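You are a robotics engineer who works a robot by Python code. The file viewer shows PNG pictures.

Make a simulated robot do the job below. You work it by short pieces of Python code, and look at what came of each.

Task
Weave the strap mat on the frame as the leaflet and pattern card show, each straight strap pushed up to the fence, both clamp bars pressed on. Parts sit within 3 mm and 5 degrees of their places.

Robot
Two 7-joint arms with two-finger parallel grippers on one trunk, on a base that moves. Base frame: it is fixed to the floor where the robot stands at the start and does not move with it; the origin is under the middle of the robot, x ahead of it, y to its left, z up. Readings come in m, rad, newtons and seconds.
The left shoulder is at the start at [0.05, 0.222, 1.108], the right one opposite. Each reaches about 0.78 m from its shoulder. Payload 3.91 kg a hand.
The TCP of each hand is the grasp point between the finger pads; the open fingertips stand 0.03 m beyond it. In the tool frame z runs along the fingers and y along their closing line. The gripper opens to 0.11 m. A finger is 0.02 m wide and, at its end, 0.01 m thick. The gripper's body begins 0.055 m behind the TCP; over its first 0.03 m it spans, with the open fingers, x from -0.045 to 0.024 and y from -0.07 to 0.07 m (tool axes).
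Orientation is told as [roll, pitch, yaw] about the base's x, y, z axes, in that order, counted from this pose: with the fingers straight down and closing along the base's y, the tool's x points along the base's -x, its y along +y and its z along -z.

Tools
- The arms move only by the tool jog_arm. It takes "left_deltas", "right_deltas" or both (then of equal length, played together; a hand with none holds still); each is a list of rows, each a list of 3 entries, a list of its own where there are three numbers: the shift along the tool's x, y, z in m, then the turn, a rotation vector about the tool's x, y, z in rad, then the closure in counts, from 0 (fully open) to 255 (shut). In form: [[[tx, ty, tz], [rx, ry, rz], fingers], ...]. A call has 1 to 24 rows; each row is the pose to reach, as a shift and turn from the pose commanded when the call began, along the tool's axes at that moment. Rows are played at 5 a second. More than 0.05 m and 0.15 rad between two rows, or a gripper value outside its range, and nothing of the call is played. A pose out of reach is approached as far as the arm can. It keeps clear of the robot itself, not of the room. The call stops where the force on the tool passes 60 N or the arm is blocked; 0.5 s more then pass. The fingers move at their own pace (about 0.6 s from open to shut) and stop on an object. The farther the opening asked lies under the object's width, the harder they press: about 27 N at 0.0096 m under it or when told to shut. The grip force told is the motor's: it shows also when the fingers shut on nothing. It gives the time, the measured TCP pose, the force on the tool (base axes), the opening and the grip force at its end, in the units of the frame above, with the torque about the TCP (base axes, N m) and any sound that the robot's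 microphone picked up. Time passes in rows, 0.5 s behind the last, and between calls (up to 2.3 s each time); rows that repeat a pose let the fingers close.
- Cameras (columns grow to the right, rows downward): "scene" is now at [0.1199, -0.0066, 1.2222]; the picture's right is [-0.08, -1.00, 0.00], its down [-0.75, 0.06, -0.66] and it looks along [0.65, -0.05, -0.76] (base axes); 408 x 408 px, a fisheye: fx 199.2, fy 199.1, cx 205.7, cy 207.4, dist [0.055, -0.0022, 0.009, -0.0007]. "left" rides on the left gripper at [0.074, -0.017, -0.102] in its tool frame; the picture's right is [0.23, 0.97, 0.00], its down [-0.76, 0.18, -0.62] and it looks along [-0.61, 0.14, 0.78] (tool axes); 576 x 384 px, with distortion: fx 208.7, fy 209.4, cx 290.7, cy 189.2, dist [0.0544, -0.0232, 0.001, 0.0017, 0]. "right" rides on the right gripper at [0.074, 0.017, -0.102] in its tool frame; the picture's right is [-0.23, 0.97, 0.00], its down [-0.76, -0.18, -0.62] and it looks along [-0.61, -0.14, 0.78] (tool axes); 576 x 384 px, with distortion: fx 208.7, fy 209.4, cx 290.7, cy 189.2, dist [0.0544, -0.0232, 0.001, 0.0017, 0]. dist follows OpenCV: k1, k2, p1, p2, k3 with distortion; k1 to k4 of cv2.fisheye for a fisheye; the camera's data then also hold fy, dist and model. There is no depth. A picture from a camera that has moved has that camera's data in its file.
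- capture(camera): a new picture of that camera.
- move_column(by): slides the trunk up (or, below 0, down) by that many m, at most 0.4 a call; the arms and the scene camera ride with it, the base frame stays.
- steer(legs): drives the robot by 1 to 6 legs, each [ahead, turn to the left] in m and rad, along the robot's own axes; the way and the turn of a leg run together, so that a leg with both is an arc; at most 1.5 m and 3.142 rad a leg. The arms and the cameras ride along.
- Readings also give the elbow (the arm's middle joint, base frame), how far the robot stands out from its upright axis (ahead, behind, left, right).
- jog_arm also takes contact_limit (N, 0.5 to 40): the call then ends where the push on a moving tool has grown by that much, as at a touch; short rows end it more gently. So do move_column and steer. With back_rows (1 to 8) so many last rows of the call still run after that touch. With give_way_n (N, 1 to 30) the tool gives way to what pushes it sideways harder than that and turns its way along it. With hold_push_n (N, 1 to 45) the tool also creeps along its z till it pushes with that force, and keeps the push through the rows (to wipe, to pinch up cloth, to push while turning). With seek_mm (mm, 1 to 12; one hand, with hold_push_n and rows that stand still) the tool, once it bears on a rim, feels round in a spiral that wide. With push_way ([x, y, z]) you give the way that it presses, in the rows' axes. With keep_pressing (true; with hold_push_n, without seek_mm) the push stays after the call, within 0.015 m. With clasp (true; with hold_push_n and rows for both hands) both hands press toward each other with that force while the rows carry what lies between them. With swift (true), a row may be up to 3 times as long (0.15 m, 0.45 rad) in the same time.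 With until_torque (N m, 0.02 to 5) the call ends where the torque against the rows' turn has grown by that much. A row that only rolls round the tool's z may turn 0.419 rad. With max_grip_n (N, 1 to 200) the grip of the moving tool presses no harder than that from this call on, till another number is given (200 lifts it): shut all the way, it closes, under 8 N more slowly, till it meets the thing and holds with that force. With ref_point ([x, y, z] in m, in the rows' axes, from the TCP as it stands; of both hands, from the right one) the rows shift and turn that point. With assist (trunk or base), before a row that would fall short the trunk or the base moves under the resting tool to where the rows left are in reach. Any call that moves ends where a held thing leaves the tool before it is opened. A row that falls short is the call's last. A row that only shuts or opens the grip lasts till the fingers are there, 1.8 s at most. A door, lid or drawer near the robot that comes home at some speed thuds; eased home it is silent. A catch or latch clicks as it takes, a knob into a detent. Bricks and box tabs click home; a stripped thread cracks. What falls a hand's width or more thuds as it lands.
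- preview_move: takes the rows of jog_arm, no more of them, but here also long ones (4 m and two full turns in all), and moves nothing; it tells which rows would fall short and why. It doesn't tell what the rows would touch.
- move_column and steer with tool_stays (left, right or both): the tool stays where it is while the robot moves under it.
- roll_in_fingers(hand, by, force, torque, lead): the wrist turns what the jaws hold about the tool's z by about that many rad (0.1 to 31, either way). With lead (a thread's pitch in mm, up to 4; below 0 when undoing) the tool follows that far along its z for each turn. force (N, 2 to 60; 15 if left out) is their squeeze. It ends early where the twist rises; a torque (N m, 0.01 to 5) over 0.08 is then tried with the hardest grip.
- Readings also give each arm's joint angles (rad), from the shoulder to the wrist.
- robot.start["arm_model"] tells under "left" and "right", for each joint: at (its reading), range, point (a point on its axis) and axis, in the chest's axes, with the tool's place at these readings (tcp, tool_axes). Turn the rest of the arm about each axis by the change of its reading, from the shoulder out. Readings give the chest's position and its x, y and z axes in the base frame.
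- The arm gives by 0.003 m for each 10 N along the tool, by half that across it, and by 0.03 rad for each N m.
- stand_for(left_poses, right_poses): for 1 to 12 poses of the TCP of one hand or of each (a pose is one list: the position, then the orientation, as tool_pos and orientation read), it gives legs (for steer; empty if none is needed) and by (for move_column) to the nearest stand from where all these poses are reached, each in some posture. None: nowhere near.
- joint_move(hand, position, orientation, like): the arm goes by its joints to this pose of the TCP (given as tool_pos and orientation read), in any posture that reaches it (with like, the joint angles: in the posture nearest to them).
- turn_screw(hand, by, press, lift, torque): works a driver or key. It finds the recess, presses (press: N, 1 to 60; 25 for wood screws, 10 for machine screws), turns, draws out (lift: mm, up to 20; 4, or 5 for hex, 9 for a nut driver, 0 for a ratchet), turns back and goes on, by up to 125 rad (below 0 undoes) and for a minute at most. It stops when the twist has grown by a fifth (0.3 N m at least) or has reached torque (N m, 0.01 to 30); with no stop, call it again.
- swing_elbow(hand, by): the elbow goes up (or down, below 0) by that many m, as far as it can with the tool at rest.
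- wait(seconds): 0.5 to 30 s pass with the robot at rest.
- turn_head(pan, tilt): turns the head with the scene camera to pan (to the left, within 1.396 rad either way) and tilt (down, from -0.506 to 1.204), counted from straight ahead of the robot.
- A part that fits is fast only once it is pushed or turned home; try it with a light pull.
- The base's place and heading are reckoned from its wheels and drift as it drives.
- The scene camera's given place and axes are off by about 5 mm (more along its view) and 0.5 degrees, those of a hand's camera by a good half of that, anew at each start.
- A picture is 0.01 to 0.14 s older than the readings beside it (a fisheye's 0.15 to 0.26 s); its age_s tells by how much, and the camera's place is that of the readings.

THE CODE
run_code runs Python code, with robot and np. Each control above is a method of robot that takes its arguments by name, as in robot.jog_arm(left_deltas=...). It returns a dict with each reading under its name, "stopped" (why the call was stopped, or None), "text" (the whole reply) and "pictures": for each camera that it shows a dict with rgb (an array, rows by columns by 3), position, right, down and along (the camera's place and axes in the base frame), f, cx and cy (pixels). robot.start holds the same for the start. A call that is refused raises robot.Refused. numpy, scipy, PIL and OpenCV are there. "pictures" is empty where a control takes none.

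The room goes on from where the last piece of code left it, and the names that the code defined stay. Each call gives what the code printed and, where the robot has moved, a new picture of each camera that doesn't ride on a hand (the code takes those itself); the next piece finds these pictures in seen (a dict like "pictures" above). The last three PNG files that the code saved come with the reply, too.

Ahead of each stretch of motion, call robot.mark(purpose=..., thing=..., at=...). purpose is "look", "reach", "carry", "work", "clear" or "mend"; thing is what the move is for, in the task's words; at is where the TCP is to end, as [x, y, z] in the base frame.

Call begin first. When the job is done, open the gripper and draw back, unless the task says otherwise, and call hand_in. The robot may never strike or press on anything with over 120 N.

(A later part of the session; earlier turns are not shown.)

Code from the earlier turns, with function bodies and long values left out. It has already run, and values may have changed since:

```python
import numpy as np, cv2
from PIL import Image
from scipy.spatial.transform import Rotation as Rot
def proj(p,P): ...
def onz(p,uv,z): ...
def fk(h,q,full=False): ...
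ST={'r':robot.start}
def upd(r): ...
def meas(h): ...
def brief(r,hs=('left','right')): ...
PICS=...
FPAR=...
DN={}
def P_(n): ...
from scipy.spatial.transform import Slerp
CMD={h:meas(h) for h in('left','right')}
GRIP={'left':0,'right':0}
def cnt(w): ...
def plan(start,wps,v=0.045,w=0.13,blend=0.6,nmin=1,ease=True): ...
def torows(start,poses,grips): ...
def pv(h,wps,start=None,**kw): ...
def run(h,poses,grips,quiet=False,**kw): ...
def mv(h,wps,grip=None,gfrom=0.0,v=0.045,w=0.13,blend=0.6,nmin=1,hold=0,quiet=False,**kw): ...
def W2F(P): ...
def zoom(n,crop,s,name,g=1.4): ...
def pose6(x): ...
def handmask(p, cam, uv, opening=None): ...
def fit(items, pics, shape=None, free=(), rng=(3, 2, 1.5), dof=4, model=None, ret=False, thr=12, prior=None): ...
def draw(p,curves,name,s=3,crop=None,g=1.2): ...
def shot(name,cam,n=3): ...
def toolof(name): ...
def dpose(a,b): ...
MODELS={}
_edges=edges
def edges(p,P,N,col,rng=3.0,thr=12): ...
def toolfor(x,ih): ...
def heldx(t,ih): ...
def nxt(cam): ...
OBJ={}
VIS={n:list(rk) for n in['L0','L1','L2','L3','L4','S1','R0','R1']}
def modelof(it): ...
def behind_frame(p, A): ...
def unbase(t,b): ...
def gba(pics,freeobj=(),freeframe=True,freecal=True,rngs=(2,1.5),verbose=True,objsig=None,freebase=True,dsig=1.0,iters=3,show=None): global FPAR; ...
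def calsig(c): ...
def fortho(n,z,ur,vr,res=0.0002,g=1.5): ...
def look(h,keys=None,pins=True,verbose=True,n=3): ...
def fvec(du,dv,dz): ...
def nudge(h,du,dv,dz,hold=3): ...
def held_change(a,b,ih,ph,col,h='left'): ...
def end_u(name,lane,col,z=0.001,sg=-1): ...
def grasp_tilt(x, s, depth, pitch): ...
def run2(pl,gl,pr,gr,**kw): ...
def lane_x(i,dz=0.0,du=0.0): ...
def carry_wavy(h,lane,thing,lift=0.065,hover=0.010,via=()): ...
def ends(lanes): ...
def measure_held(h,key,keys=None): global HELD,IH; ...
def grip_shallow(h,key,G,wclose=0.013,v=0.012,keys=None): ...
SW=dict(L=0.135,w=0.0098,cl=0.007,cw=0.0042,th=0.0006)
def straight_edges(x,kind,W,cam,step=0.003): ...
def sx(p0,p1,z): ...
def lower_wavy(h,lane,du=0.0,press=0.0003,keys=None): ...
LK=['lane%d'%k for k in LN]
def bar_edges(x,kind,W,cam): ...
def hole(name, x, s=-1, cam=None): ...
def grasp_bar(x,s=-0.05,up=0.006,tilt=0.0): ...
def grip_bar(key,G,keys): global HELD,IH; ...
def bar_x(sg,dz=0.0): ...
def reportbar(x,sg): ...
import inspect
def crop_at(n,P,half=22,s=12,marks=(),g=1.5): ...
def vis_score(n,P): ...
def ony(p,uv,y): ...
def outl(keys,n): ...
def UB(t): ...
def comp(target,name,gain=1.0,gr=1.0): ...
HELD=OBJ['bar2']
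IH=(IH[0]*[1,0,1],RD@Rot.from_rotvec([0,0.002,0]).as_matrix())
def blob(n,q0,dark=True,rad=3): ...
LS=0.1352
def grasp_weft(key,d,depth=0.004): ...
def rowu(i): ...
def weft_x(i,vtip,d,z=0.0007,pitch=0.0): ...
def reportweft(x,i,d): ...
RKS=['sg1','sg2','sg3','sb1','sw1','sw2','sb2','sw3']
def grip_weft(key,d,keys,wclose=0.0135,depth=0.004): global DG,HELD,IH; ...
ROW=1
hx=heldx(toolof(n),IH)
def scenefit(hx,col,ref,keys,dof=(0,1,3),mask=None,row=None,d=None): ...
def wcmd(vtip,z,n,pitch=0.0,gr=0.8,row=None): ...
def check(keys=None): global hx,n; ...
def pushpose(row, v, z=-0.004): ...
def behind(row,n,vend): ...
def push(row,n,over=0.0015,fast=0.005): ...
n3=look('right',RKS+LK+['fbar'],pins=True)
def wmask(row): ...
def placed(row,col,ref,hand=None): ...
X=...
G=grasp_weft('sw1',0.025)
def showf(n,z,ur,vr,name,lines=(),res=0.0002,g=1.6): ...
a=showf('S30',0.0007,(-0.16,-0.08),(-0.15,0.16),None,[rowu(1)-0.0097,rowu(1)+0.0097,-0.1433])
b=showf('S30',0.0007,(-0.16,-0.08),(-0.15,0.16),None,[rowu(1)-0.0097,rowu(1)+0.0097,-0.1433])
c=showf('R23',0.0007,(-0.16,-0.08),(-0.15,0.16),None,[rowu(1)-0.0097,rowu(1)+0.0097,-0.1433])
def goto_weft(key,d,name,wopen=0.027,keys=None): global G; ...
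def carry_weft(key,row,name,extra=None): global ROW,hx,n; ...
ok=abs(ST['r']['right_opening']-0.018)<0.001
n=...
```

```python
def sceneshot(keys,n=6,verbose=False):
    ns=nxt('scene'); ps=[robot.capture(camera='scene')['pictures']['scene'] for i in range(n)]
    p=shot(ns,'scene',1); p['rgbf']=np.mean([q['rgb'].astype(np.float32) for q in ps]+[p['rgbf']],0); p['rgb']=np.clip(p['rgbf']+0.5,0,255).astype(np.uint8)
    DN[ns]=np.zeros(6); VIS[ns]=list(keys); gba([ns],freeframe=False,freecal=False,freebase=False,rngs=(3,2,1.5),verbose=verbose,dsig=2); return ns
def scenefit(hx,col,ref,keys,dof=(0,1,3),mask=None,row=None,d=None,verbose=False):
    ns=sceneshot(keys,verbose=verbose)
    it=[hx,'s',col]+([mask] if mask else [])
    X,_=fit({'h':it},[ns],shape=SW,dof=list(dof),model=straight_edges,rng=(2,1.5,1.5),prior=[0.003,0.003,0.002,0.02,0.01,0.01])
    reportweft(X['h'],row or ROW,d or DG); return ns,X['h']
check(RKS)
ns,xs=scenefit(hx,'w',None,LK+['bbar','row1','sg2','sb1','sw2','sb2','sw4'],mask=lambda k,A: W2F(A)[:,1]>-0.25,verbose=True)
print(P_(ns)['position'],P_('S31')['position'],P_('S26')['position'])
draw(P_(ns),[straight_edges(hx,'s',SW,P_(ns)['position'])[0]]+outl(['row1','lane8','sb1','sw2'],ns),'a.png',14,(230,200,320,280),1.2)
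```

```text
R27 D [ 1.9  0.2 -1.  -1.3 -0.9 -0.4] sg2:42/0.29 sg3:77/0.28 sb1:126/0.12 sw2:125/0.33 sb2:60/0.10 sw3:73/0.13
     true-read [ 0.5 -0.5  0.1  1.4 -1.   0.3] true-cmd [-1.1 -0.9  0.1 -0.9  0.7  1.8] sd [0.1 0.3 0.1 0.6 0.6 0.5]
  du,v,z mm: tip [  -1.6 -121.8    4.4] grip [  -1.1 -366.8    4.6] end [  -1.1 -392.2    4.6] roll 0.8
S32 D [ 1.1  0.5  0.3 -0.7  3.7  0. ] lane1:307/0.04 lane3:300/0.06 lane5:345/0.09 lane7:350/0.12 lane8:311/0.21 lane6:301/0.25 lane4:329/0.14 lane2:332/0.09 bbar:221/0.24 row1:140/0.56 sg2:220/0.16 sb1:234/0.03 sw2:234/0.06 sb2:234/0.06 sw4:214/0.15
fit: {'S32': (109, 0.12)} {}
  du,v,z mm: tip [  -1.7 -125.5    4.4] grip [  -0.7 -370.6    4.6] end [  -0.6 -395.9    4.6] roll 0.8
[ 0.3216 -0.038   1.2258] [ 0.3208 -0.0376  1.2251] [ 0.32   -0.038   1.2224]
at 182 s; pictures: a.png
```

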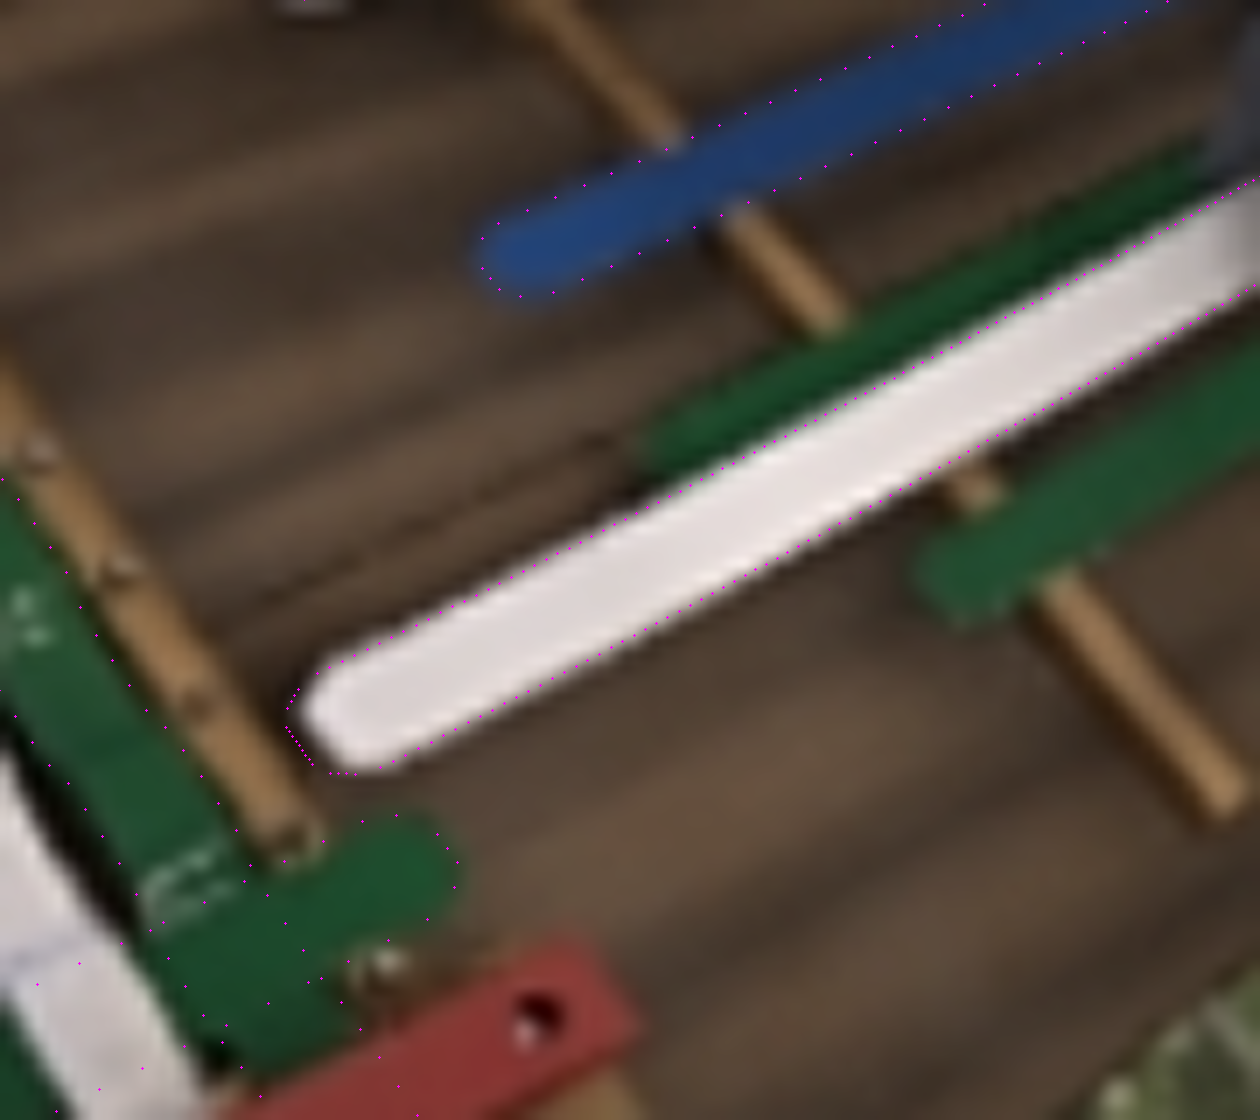

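```python
def edgeprof(n,rows,xr=(195,300)):
    a=PICS[n][0]['rgbf']; out=[]
    for y in rows:
        s=a[y,xr[0]:xr[1]].min(1); out.append(s)
    return np.array(out)
for n_ in('R25','R27'):
    t=toolof(n_); x=heldx(t,IH); p=P_(n_)
    A,B,N=straight_edges(x,'s',SW,p['position']); q,nn,ok=edges(p,(A,B),N,'w',3,12); ok&=~handmask(p,'right',q)
    c,R=pose6(x); L=(A-c)@R; e=((q-proj(p,A))*nn).sum(1)
    for sg in(1,-1):
        m=ok&(L[:,1]*sg>0.009); print(n_,sg,np.round(L[m,0][::3]*1000),np.round(e[m][::3],2))
    m=ok&(np.abs(L[:,1])<0.009); print('  end',np.round(e[m],2))
a=PICS['R25'][0]['rgbf'];b=PICS['R27'][0]['rgbf']
Image.fromarray(np.clip(np.hstack([cv2.resize(q[0:200,210:320],None,fx=6,fy=6,interpolation=cv2.INTER_CUBIC) for q in(a,b)])*1.0,0,255).astype(np.uint8)).save('a.png')
# the same strap on the rack, earlier scene picture
draw(P_('S26'),[straight_edges(HELD[0],'s',SW,P_('S26')['position'])[0]],'b.png',14,(250,190,340,222),1.2)
```

```text
R25 1 [-93. -85. -77. -70. -62. -55. -47. -39. -32. -24.] [-0.08 -0.17 -0.08 -0.13 -0.09  0.   -0.19  0.   -0.04 -0.16]
R25 -1 [-93. -85. -77. -70. -62. -55. -47. -39. -32.] [-0.21 -0.13  0.01 -0.01 -0.16 -0.04 -0.15 -0.15 -0.12]
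  end [ 0.09 -0.03 -0.11  0.18  0.01 -0.01 -0.  ]
R27 1 [-93. -85. -77. -70. -62. -55. -47. -39. -32. -24.] [-0.08 -0.14 -0.16 -0.15 -0.07 -0.14 -0.34 -0.19 -0.26 -0.28]
R27 -1 [-93. -85. -77. -70. -62. -55. -47. -39. -32.] [-0.05 -0.05 -0.08 -0.13 -0.2  -0.15 -0.2  -0.18 -0.39]
  end [0.17 0.08 0.01 0.11 0.1  0.08]
at 182 s; pictures: a.png, b.png
```

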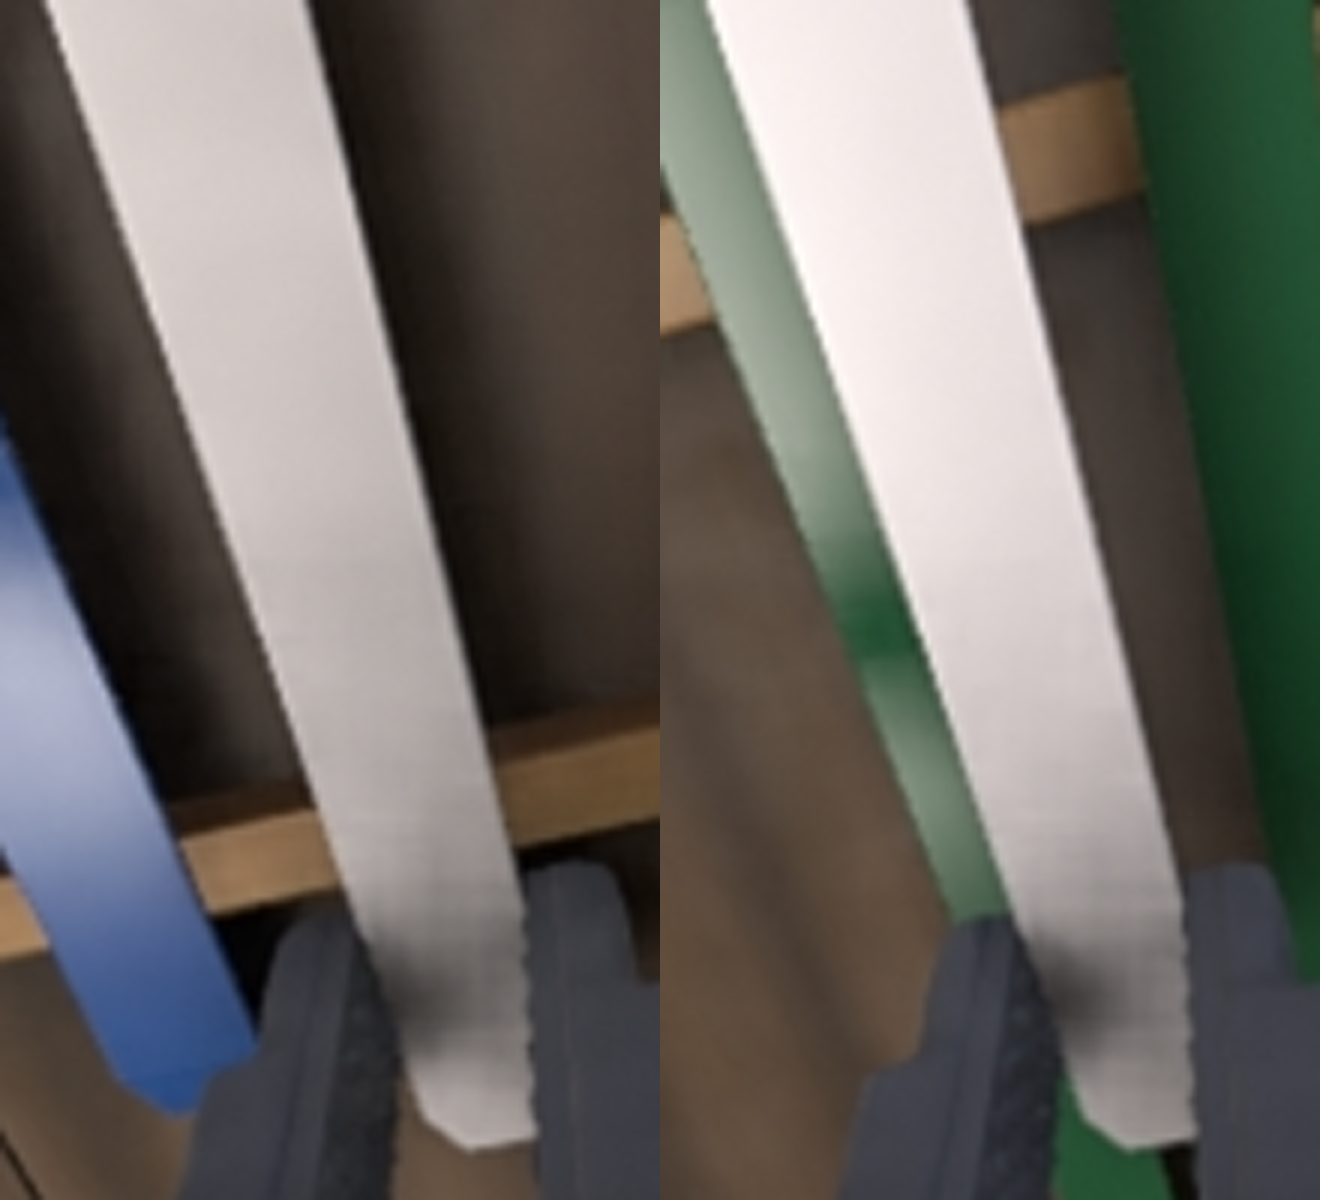

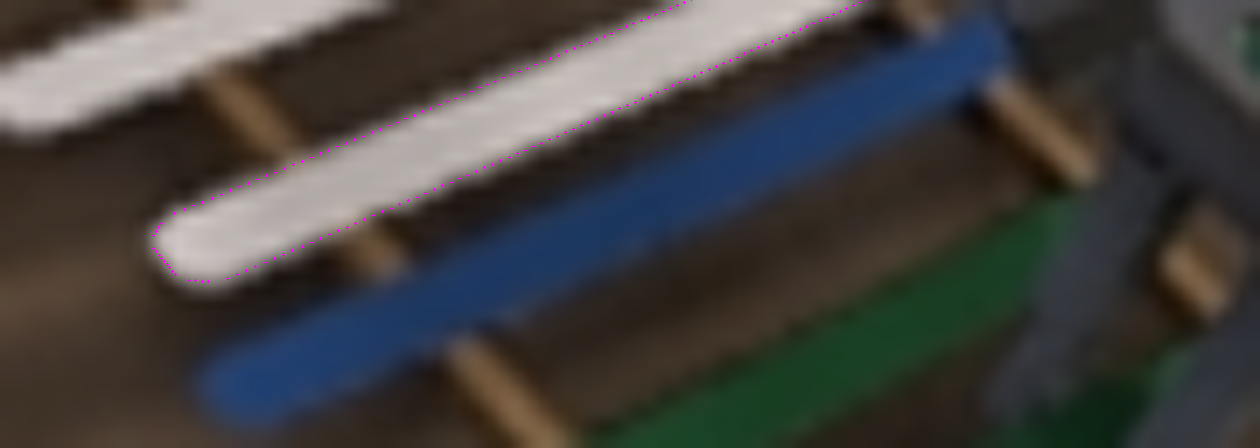

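```python
c=robot.capture(camera='scene'); print({k:v for k,v in c['pictures']['scene'].items() if k not in('rgb',)}, c.get('time'), c['text'][:300])
c=robot.capture(camera='right'); print(c['pictures']['right'].get('age_s'),c.get('time'))
t=toolof('R27'); p=P_(ns)
fing=[]
for sg in(1,-1):
    for a in(1,-1):
        for b in(0.0,0.010): fing.append(np.array([t[0]+t[1]@np.array([a*0.0097,sg*(0.0097+b),z]) for z in np.linspace(0.03,0.01,8)]))
draw(p,fing+[straight_edges(hx,'s',SW,p['position'])[0]],'a.png',22,(305,190,355,235),1.8)
```

```text
{'position': array([ 0.3201, -0.0385,  1.2244]), 'right': array([-0.3506, -0.9365,  0.0001]), 'down': array([-0.7074,  0.2648, -0.6553]), 'along': array([ 0.6137, -0.2298, -0.7554]), 'f': 199.2, 'cx': 205.7, 'cy': 207.4, 'fy': 199.1, 'dist': array([ 0.055 , -0.0022,  0.009 , -0.0007]), 'model': 'fisheye', 'age_s': 0.237} None taken
0.035 None
at 182 s; pictures: a.png
```

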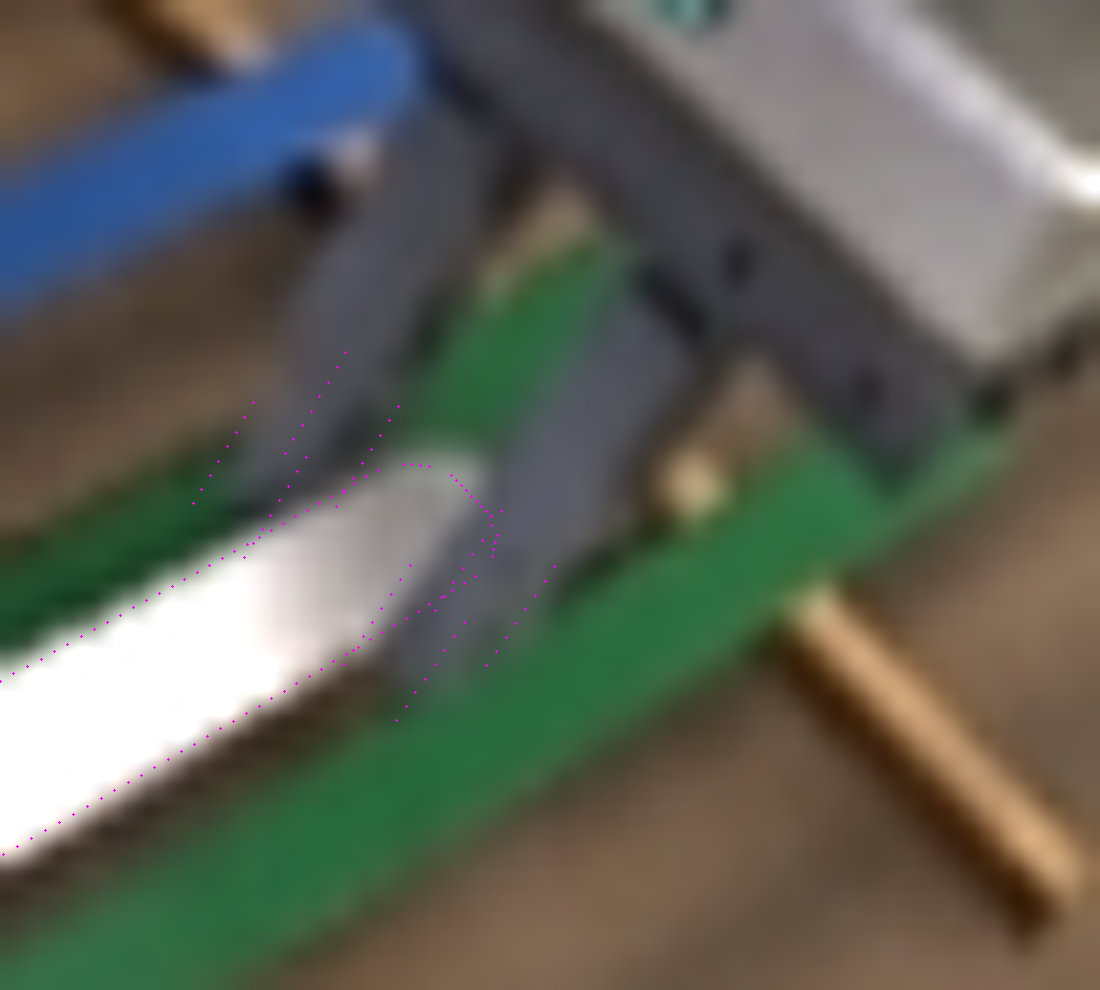

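```python
robot.mark(purpose='work',thing='white straight strap, row 2',at=list(map(float,UB(toolfor(weft_x(ROW,0.09,DG),IH))[0])))
A=wcmd(-0.114,0.0011,n); B=wcmd(-0.110,0.0009,n)
r=mv('right',[(A[0],A[1],0.003),(B[0],B[1],0.003)],hold=1,contact_limit=3)
check(RKS)
ns,xs=scenefit(hx,'w',None,LK+['bbar','sg2','sb1','sw2','sb2','sw4'],mask=lambda k,A: W2F(A)[:,1]>-0.25)
```

```text
t 183.9 stopped: None base [0.2069, -0.0008, -0.274] chest [0.2071, 0.0012, 1.1102]
  right [0.502, -0.4393, 0.8505] [-0.002, 0.001, -1.489] F [0.4, 0.2, 0.0] T [0.0, 0.0, 0.01] open 0.0184 grip 11.4 
    q [1.236, 1.232, -1.4, 1.866, -1.717, 1.464, -1.297] elbow [0.2278, -0.5205, 1.0732]
  >> right joints allow a turn about the tool's z of: [4.189, -1.571]
  >> stops so far: 1
   rows 7 err mm [-0.4 -0.3  0.1] mrad [-1.1  2.4  2.9]
R28 D [ 1.  -0.3 -0.9 -2.2 -0.4 -1.5] sg2:48/0.32 sg3:76/0.34 sb1:123/0.10 sw2:125/0.33 sb2:66/0.09 sw3:69/0.16
     true-read [-0.5 -0.9 -0.1 -0.4 -0.6  0. ] true-cmd [-0.9 -1.2  0.  -1.5  1.8  2.9] sd [0.1 0.1 0.1 0.5 0.6 0.3]
  du,v,z mm: tip [  -0.2 -110.4    0.7] grip [   0.1 -355.5    0.8] end [   0.1 -380.8    0.8] roll 1.3
fit: {'S33': (119, 0.13)} {}
  du,v,z mm: tip [  -2.1 -111.2    0.7] grip [  -0.8 -356.2    0.8] end [  -0.7 -381.5    0.8] roll 1.3
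at 184 s; pictures: scene
```

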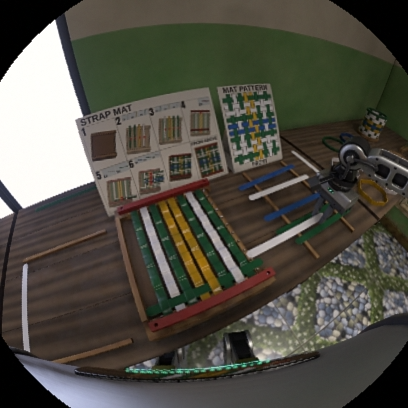

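```python
def stroke(n,v=0.0048,vface=-0.143,z=0.0009,first=None):
    vt=vface-0.010+2*LS-DG
    B=wcmd(vt,z,n,gr=0.6); wps=(first or [])+[(B[0],B[1],v)]
    poses=plan(CMD['right'],wps,ease=False)+[B]
    return run('right',poses,[GRIP['right']]*len(poses),contact_limit=3)
def rowkeys(): return RKS+LK+['fbar','bbar']
r=stroke(n)
check(rowkeys())
ns=sceneshot(LK+['bbar','sb1','sw2','sb2','sw4'])
zoom(ns,(130,220,300,335),8,'a.png',1.4); zoom(n,(0,0,576,384),2,'b.png',1.2)
```

```text
t 193.3 stopped: None base [0.2069, -0.0008, -0.274] chest [0.2066, 0.0004, 1.11]
  right [0.4841, -0.2392, 0.8513] [-0.002, 0.001, -1.489] F [0.1, -0.4, 0.3] T [0.03, 0.02, -0.01] open 0.0184 grip 11.7 
    q [1.232, 0.843, -1.459, 2.21, -1.833, 1.59, -0.578] elbow [0.3313, -0.4841, 1.0378]
  >> right joints allow a turn about the tool's z of: [3.665, -2.443]
  >> stops so far: 1
   rows 44 err mm [-1.5 -2.   0.9] mrad [-1.2  2.9  3.1]
R29 D [ 1.9  0.8 -0.6  0.9 -0.7 -2.4] pts:14/0.93 sb1:19/0.12 sw2:28/0.22 sb2:126/0.32 lane7:52/0.64 lane8:165/0.78 fbar:68/0.55
     true-read [ 0.6  0.6 -0.1  0.9  0.7 -1.5] true-cmd [-0.9 -1.4  0.8 -0.3  3.6  1.7] sd [0.1 0.1 0.1 0.7 0.6 0.2]
  du,v,z mm: tip [-0.1 91.9  1.8] grip [  -0.1 -153.1    1.6] end [  -0.1 -178.5    1.6] roll 2.5
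at 193 s; pictures: scene, a.png, b.png
```

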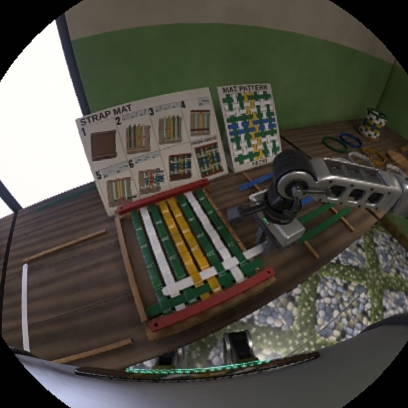

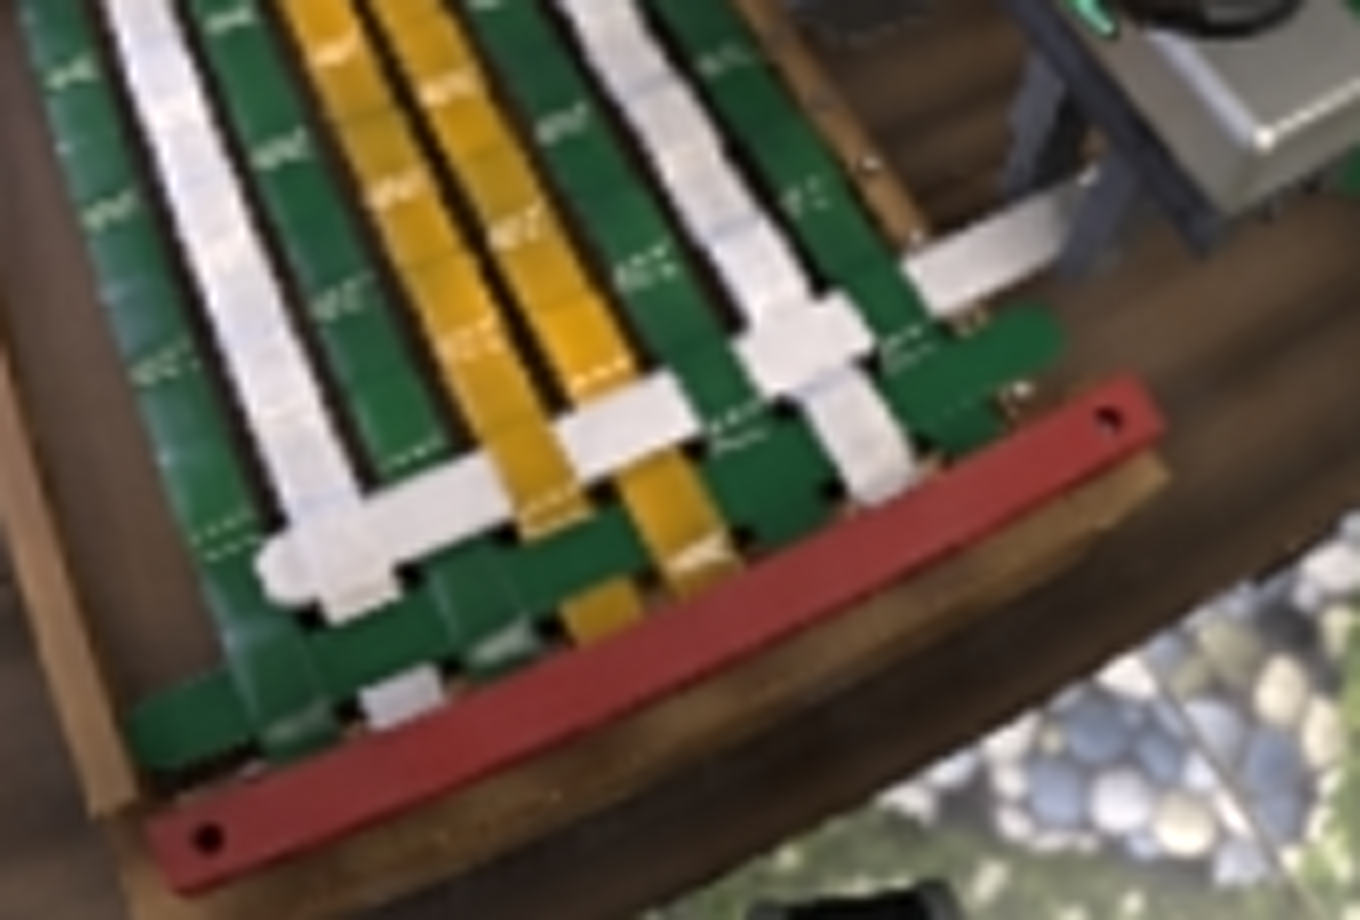

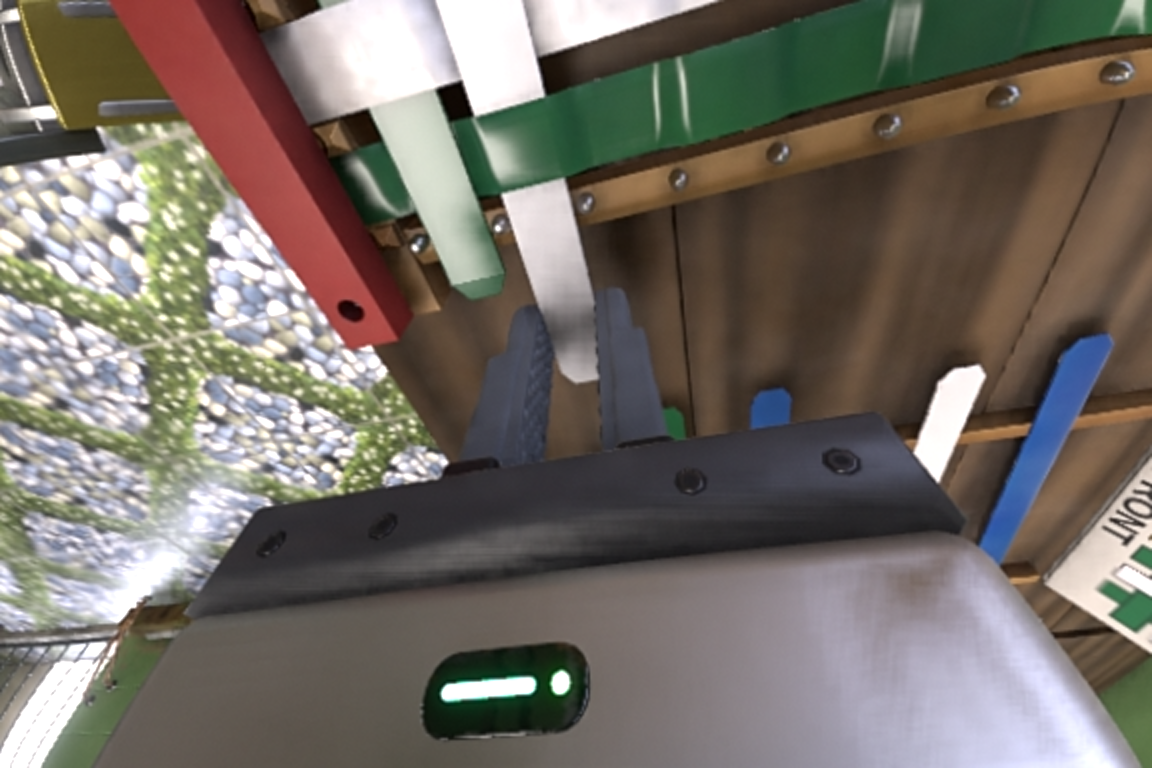

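```python
def behind(row,n,vend):
    c0=CMD['right']; t=W2F(toolof(n)[0]); vf=t[1]+0.010
    Bk=(c0[0]+fvec(rowu(row)-t[0],vend-0.004-vf,0.0262-t[2]),c0[1])
    poses=plan(c0,[Bk],v=0.022,blend=0.35)
    return run('right',[c0]+poses+[Bk,Bk],[cnt(0.027)]*(len(poses)+2)+[255.0],quiet=True)
def finish(name,col):
    global n,n3,ns
    vend=W2F(pose6(hx)[0]+pose6(hx)[1]@[-LS,0,0])[1]
    robot.mark(purpose='work',thing=name,at=list(map(float,UB(pushpose(ROW,FPAR['fi']-2*LS))[0])))
    r=behind(ROW,n,vend); print(r['stopped'],r['right_opening'],r['right_contact_force'])
    if r['stopped'] or r['right_opening']>0.002: return
    r=push(ROW,n)
    n3=look('right',rowkeys(),pins=True); print('tcp',np.round((W2F(toolof(n3)[0])-[rowu(ROW),0,0])*1000,1))
    x=weft_x(ROW,FPAR['fi'],0.135); m=wmask(ROW)
    X,_=fit({'h':[x,'s',col,lambda k,A: m(k,A)&(W2F(A)[:,1]<-0.106)]},[n3],shape=SW,dof=[0,1],model=straight_edges,rng=(3,2,1.5)); reportweft(X['h'],ROW,0.135)
    ns,xs=scenefit(x,col,None,LK+['bbar','sw4']+RKS[-3:],mask=m,row=ROW,d=0.135)
    OBJ['row%d'%ROW]=[X['h'],'s',col,m]
    u0=rowu(ROW); ur=(max(u0-0.07,-0.17),u0+0.03); L=[u0-0.0097,u0+0.0097]
    Image.fromarray(np.vstack([showf(k,0.0007,ur,(-0.15,0.16),None,L,g=1.3) for k in(ns,n3)])).save('a.png')
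finish('white straight strap, row 2','w')
```

```text
None 0.0001 [0.4, 0.6, -0.5]
t 198.9 stopped: stopped in row 15 (right hand): the force on the tool changed by as much as was asked; the commanded pose now lies on the row's line, as far along as the tool got base [0.2069, -0.0008, -0.274] chest [0.2067, 0.0007, 1.109]
  right [0.4844, -0.23, 0.8495] [-0.002, 0.001, -1.496] F [0.0, -0.6, 0.0] T [-0.01, 0.05, -0.03] open 0.0001 grip 19.3 
    q [1.244, 0.82, -1.475, 2.213, -1.833, 1.587, -0.541] elbow [0.3354, -0.4805, 1.0384]
  >> right joints allow a turn about the tool's z of: [3.665, -2.443]
  >> stops so far: 1
  >> stopped in row 15 (right hand): the force on the tool changed by as much as was asked; the commanded pose now lies on the row's line, as far along as the tool got
   rows 15 err mm [0. 0. 0.] mrad [0. 0. 0.]
R30 D [ 0.5  0.7 -1.2 -0.2  2.1 -3.2] pts:14/0.79 sb1:10/0.12 sw2:25/0.24 sb2:122/0.31 lane7:84/0.70 lane8:181/0.97 lane6:6/0.49 fbar:74/0.58
     true-read [-0.3 -0.9  0.5  1.5  0.9 -2.9] true-cmd [-0.3 -0.9  0.5  1.5  0.9 -2.9] sd [0.1 0.1 0.1 0.7 0.6 0.2]
tcp [   0.3 -145.5   26.4]
fit: {'R30': (16, 0.15)} {}
  du,v,z mm: tip [ -0.1 135.7   0.7] grip [-0.1  0.3  0.7] end [  -0.1 -134.7    0.7] roll 0.0
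fit: {'S35': (147, 0.16)} {}
  du,v,z mm: tip [ -0.2 135.2   0.7] grip [-1.2 -0.2  0.7] end [  -2.3 -135.2    0.7] roll 0.0
at 199 s; pictures: scene, a.png
```

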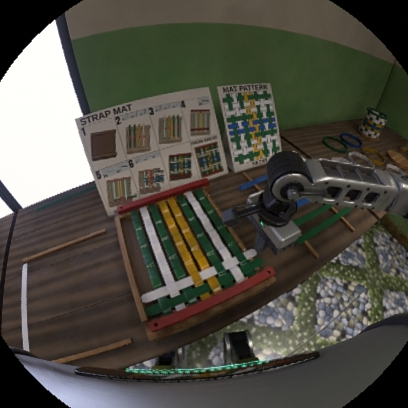

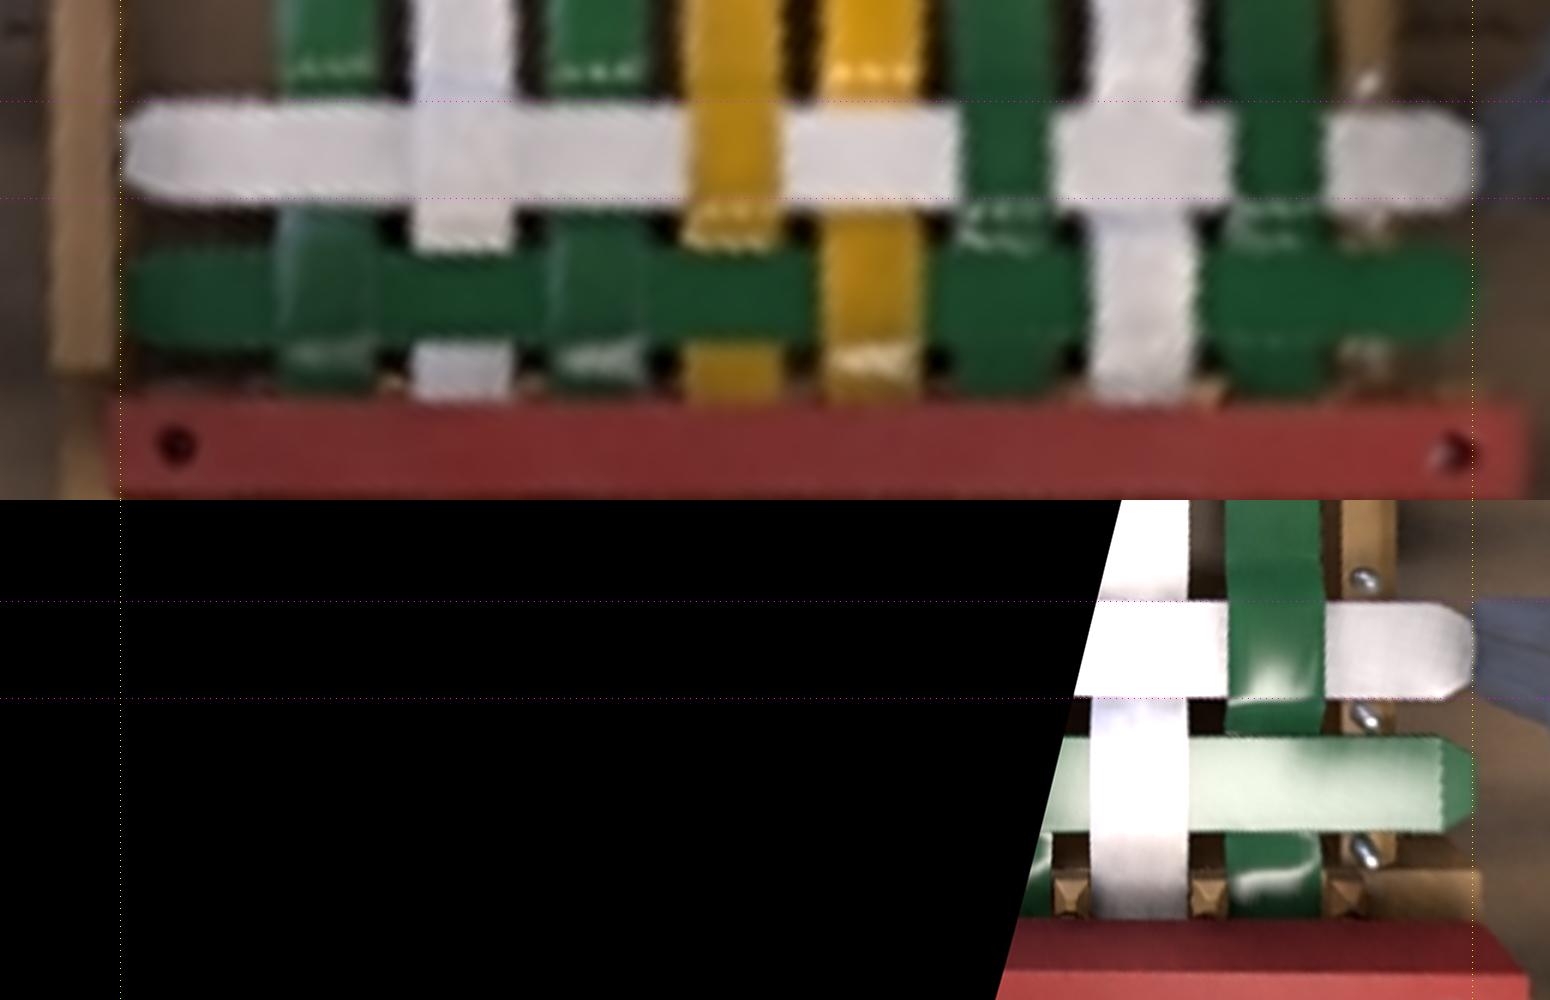

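```python
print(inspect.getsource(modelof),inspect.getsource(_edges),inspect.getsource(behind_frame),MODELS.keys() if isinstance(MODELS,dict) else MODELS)
for n_,pts in(('R24',[(92,345),(108,363),(1117,104),(1110,137),(1122,188)]),('R26',[(277,116),(293,146)]),('R20',[(440,289),(449,308)]),('R17',[(499,258),(506,284)])):
    print(n_,[np.round(onz(P_(n_),(np.array(q)+0.5)/2-0.5,0.7912),4) for q in pts])
```

```text
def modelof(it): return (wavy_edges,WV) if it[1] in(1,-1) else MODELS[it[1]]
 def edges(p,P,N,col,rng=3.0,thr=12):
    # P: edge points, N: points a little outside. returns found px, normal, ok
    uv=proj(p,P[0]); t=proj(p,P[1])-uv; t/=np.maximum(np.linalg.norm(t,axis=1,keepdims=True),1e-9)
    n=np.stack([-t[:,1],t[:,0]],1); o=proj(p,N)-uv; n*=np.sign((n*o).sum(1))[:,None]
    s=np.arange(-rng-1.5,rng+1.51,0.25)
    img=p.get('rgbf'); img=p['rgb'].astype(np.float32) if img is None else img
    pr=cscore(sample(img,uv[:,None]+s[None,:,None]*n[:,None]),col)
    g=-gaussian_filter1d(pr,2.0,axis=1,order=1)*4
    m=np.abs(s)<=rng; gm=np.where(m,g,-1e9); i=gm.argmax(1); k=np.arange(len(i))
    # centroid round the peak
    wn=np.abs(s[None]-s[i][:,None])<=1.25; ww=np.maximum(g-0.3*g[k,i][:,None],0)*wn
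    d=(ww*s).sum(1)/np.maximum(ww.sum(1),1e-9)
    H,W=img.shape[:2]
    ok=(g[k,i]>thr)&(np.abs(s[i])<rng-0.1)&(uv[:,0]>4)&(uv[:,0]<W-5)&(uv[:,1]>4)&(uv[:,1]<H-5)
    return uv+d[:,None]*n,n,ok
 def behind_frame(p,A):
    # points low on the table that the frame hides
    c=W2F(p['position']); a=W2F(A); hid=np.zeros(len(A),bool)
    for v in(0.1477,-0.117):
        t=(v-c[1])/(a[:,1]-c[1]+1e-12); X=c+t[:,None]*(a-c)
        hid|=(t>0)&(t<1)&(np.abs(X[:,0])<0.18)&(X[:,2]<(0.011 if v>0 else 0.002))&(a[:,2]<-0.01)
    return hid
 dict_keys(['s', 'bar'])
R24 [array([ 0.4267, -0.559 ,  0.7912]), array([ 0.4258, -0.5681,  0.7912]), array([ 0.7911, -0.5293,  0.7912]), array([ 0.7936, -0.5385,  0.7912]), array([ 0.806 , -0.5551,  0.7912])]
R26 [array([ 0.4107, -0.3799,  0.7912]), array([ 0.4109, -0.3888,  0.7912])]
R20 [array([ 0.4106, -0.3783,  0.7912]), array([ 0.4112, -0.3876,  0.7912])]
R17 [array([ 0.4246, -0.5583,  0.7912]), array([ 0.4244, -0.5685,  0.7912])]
at 199 s; pictures: none, as the robot has not moved
```

```python
RW={'L':0.1845,'w':0.005,'h':0.011}
MODELS['rail']=(bar_edges,RW)
def railmask(k,A):
    ok=np.ones(len(A),bool); cam=P_(k)['position']
    for key in ['sg1','sg2','sg3','sb1','sw1','sw2','sb2']:
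        if key not in VIS.get(k,[]): continue
        c,R=pose6(OBJ[key][0]); t=(c[2]-cam[2])/(A[:,2]-cam[2]); L=(cam+(A-cam)*t[:,None]-c)@R
        ok&=~((np.abs(L[:,1])<0.014)&(np.abs(L[:,0])<0.14))
    return ok
OBJ['railR']=[np.array([0.609,-0.5487,0.7912,0.0799,0,0]),'rail','y',railmask]
OBJ['railL']=[np.array([0.5946,-0.3693,0.7912,0.0799,0,0]),'rail','y',railmask]
pics=['R15','R16','R17','R18','R19','R20','R21','R22','R24','R25','R26','R28','R9']
for k in pics: VIS[k]=[a for a in VIS[k] if not a.startswith('rail')]
X,W=fit({k:OBJ[k] for k in('railR','railL')},pics,shape=RW,free=('w','h','L'),dof=[0,1,2,3],model=bar_edges,rng=(3,2,1.5))
print(X,W)
for k in X: OBJ[k][0]=X[k]
RW.update(W)
ims=[]
for k in('R24','R20'):
    draw(P_(k),[bar_edges(OBJ[a][0],'rail',RW,P_(k)['position'])[0] for a in('railR','railL')],'a.png',2.5,(0,0,576,260),1.3); ims.append(np.array(Image.open('a.png')))
Image.fromarray(np.vstack(ims)).save('a.png')
```

```text
fit: {'R15': (54, 0.04), 'R16': (24, 0.1), 'R17': (31, 0.07), 'R18': (28, 0.13), 'R19': (60, 0.08), 'R20': (62, 0.2), 'R21': (9, 0.03), 'R22': (23, 0.1), 'R24': (74, 0.06), 'R25': (61, 0.05), 'R26': (59, 0.2), 'R28': (72, 0.18), 'R9': (64, 0.25)} {'w': np.float64(0.00483), 'h': np.float64(0.01116), 'L': np.float64(0.18509)}
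{'railR': array([ 0.6083, -0.549 ,  0.7909,  0.0803,  0.    ,  0.    ]), 'railL': array([ 0.5941, -0.3693,  0.7907,  0.0813,  0.    ,  0.    ])} {'L': np.float64(0.18509320853139036), 'w': np.float64(0.004831191890691314), 'h': np.float64(0.011160666109746835)}
at 199 s; pictures: a.png
```

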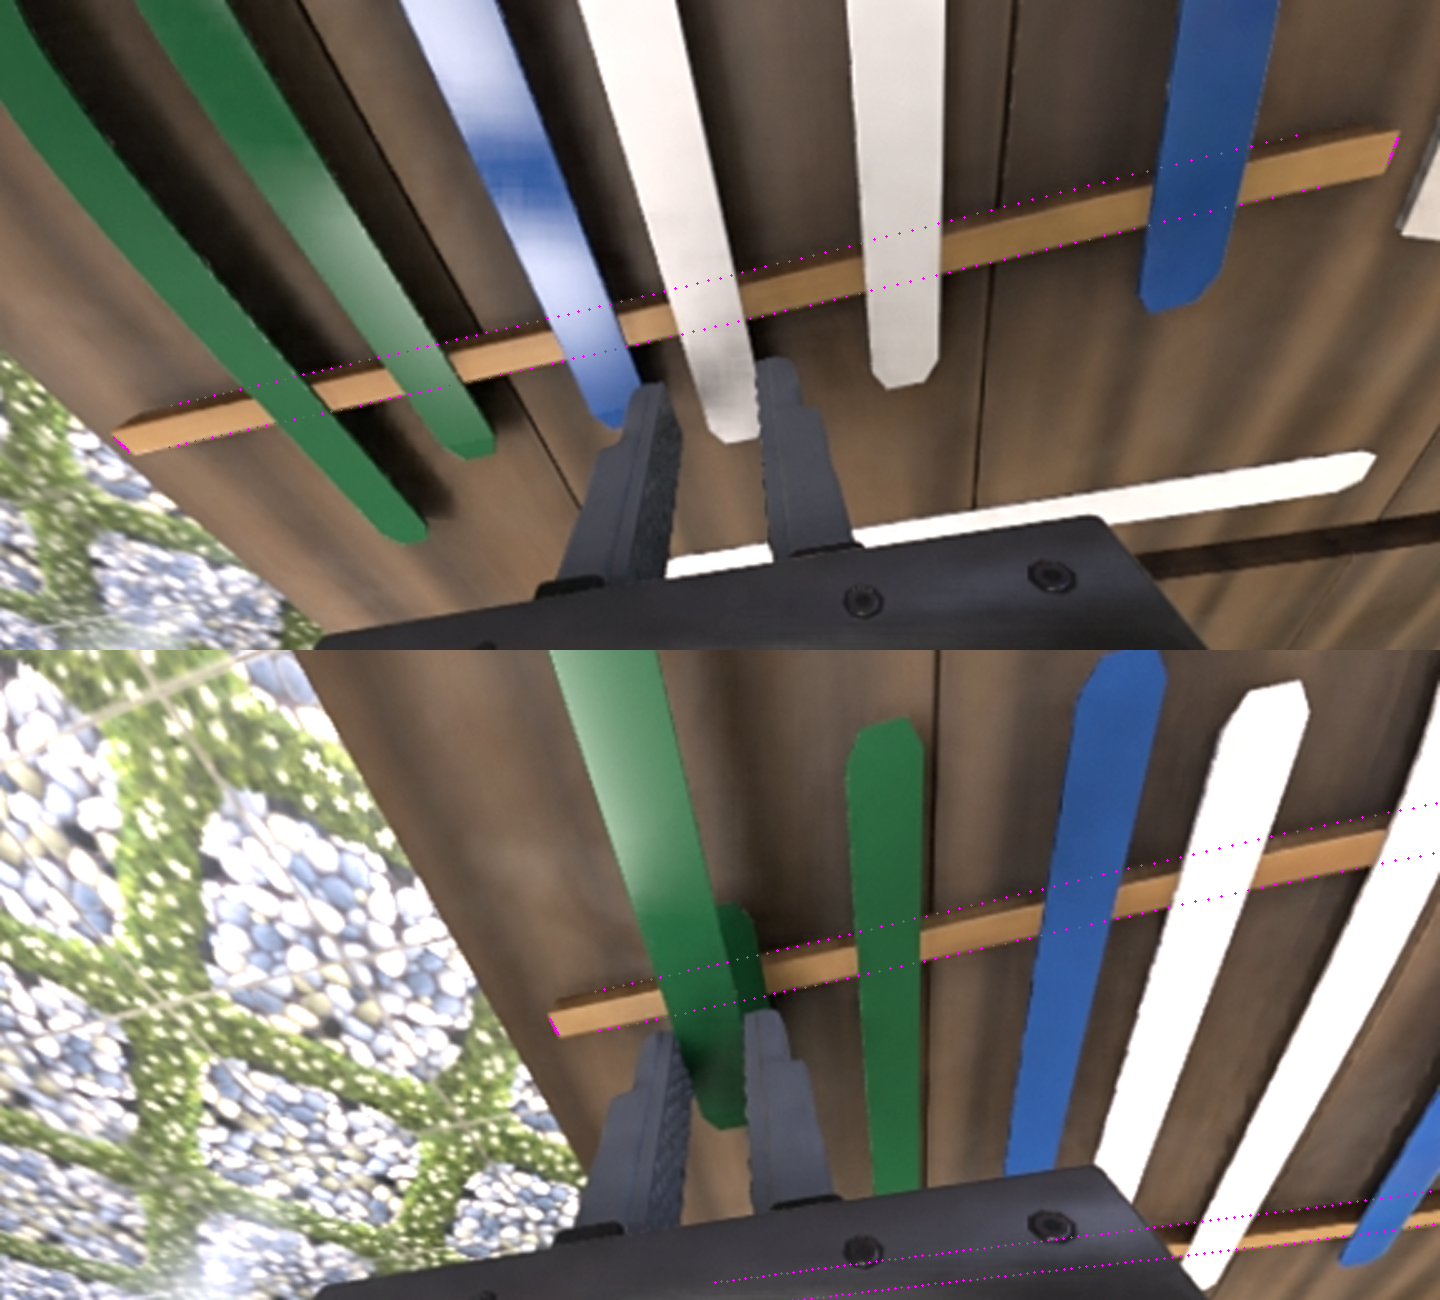

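```python
RW['h']=0.0
X,W=fit({k:OBJ[k] for k in('railR','railL')},pics,shape=RW,free=('w','L'),dof=[0,1,2,3],model=bar_edges,rng=(2,1.5)); print(X,W)
for k in X: OBJ[k][0]=X[k]
RW.update(W)
G=grasp_weft('sw2',0.054); g=UB(G); c0=CMD['right']; hd=-0.274; sh=0.085*np.array([np.cos(hd),np.sin(hd),0])
wr=[(c0[0]+fvec(0,-0.02,0),c0[1],0.02),(g[0]-sh+[0,0,0.04],g[1])]
pv('right',[(w[0],w[1]) for w in wr])
robot.mark(purpose='reach',thing='white straight strap, row 3',at=list(map(float,g[0])))
poses=plan(c0,wr); r=run('right',poses,[255.0]*2+[cnt(0.027)]*(len(poses)-2),quiet=True); print(r['stopped'])
r=upd(robot.steer(legs=[[0.085,0]])); brief(r)
```

```text
fit: {'R15': (89, 0.05), 'R16': (35, 0.17), 'R17': (51, 0.07), 'R18': (47, 0.13), 'R19': (77, 0.15), 'R20': (99, 0.2), 'R21': (16, 0.16), 'R22': (46, 0.19), 'R24': (124, 0.07), 'R25': (113, 0.08), 'R26': (71, 0.26), 'R28': (85, 0.18), 'R9': (105, 0.18)} {'w': np.float64(0.00489), 'L': np.float64(0.18513)}
{'railR': array([ 0.6083, -0.5489,  0.7908,  0.0805,  0.    ,  0.    ]), 'railL': array([ 0.5941, -0.3692,  0.7908,  0.0812,  0.    ,  0.    ])} {'L': np.float64(0.18513263031809754), 'w': np.float64(0.0048934593337505074), 'h': 0.0}
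every row is in reach
None
t 202.8 stopped: stopped in leg 1: the robot was blocked (the scanner: something stands in the base's way); the commanded pose is now the measured one base [0.2069, -0.0008, -0.274] chest [0.2067, 0.0007, 1.109]
  left [0.4486, 0.4111, 0.9207] [-0.005, 0.002, -3.035] F [-0.4, 0.5, -0.3] T [0.0, 0.0, -0.02] open 0.0301 grip 0.0 
    q [1.41, 2.45, -1.513, 2.405, -1.525, 1.449, 0.337] elbow [0.1661, 0.4577, 1.1415]
  right [0.5975, -0.5028, 0.8599] [0.004, 0.002, -1.487] F [1.0, -0.1, -0.2] T [-0.01, 0.02, 0.01] open 0.027 grip 0.1 
    q [1.319, 0.951, -1.374, 1.295, -1.705, 1.52, -1.595] elbow [0.3116, -0.4983, 1.0631]
  >> stops so far: 2
  >> stopped in leg 1: the robot was blocked (the scanner: something stands in the base's way); the commanded pose is now the measured one
at 203 s; pictures: scene
```

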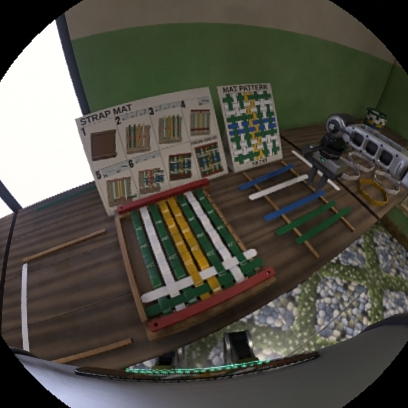

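```python
for h in CMD: CMD[h]=meas(h)
def reach(h,t):
    c0=CMD[h]; return robot.preview_move(**{h+'_deltas':torows(c0,[UB(t)],[GRIP[h]])})['text'][:230]
sh=np.array([0.194,-0.227,1.109])
for key,d in(('sw2',0.054),('sw2',0.065),('sw2',0.075),('sw2',0.09),('sb2',0.10),('sb2',0.135)):
    G=grasp_weft(key,d); print(key,d,round(np.linalg.norm(G[0]+[0,0,0.19]-sh),4),reach('right',G))
q=np.array(ST['r']['right_joint angles'])
for q4 in(0.035,0.2,0.3,0.4,0.5,0.733,2.513):
    q[3]=q4; P,T,pts,ax=fk('right',q,True); print(q4,np.linalg.norm(P-0.19*T[:,2]-np.array([0.05,-0.222,pts[0][2]])).round(4),end='; ')
```

```text
sw2 0.054 0.5776 every row is in reach
sw2 0.065 0.5712 every row is in reach
sw2 0.075 0.5656 every row is in reach
sw2 0.09 0.5572 every row is in reach
sb2 0.1 0.6022 right hand would fall short: row 1 (row 1: the arm is stretched; short by 0.019 m and 0.017 rad; no clear posture reaches the last pose from here; it does with the base 0.1 m ahead and 0.0 to the left; it does with the tool turned
sb2 0.135 0.5839 every row is in reach
0.035 0.5864; 0.2 0.5868; 0.3 0.5851; 0.4 0.582; 0.5 0.5774; 0.733 0.5612; 2.513 0.2192;
at 203 s; pictures: scene
```

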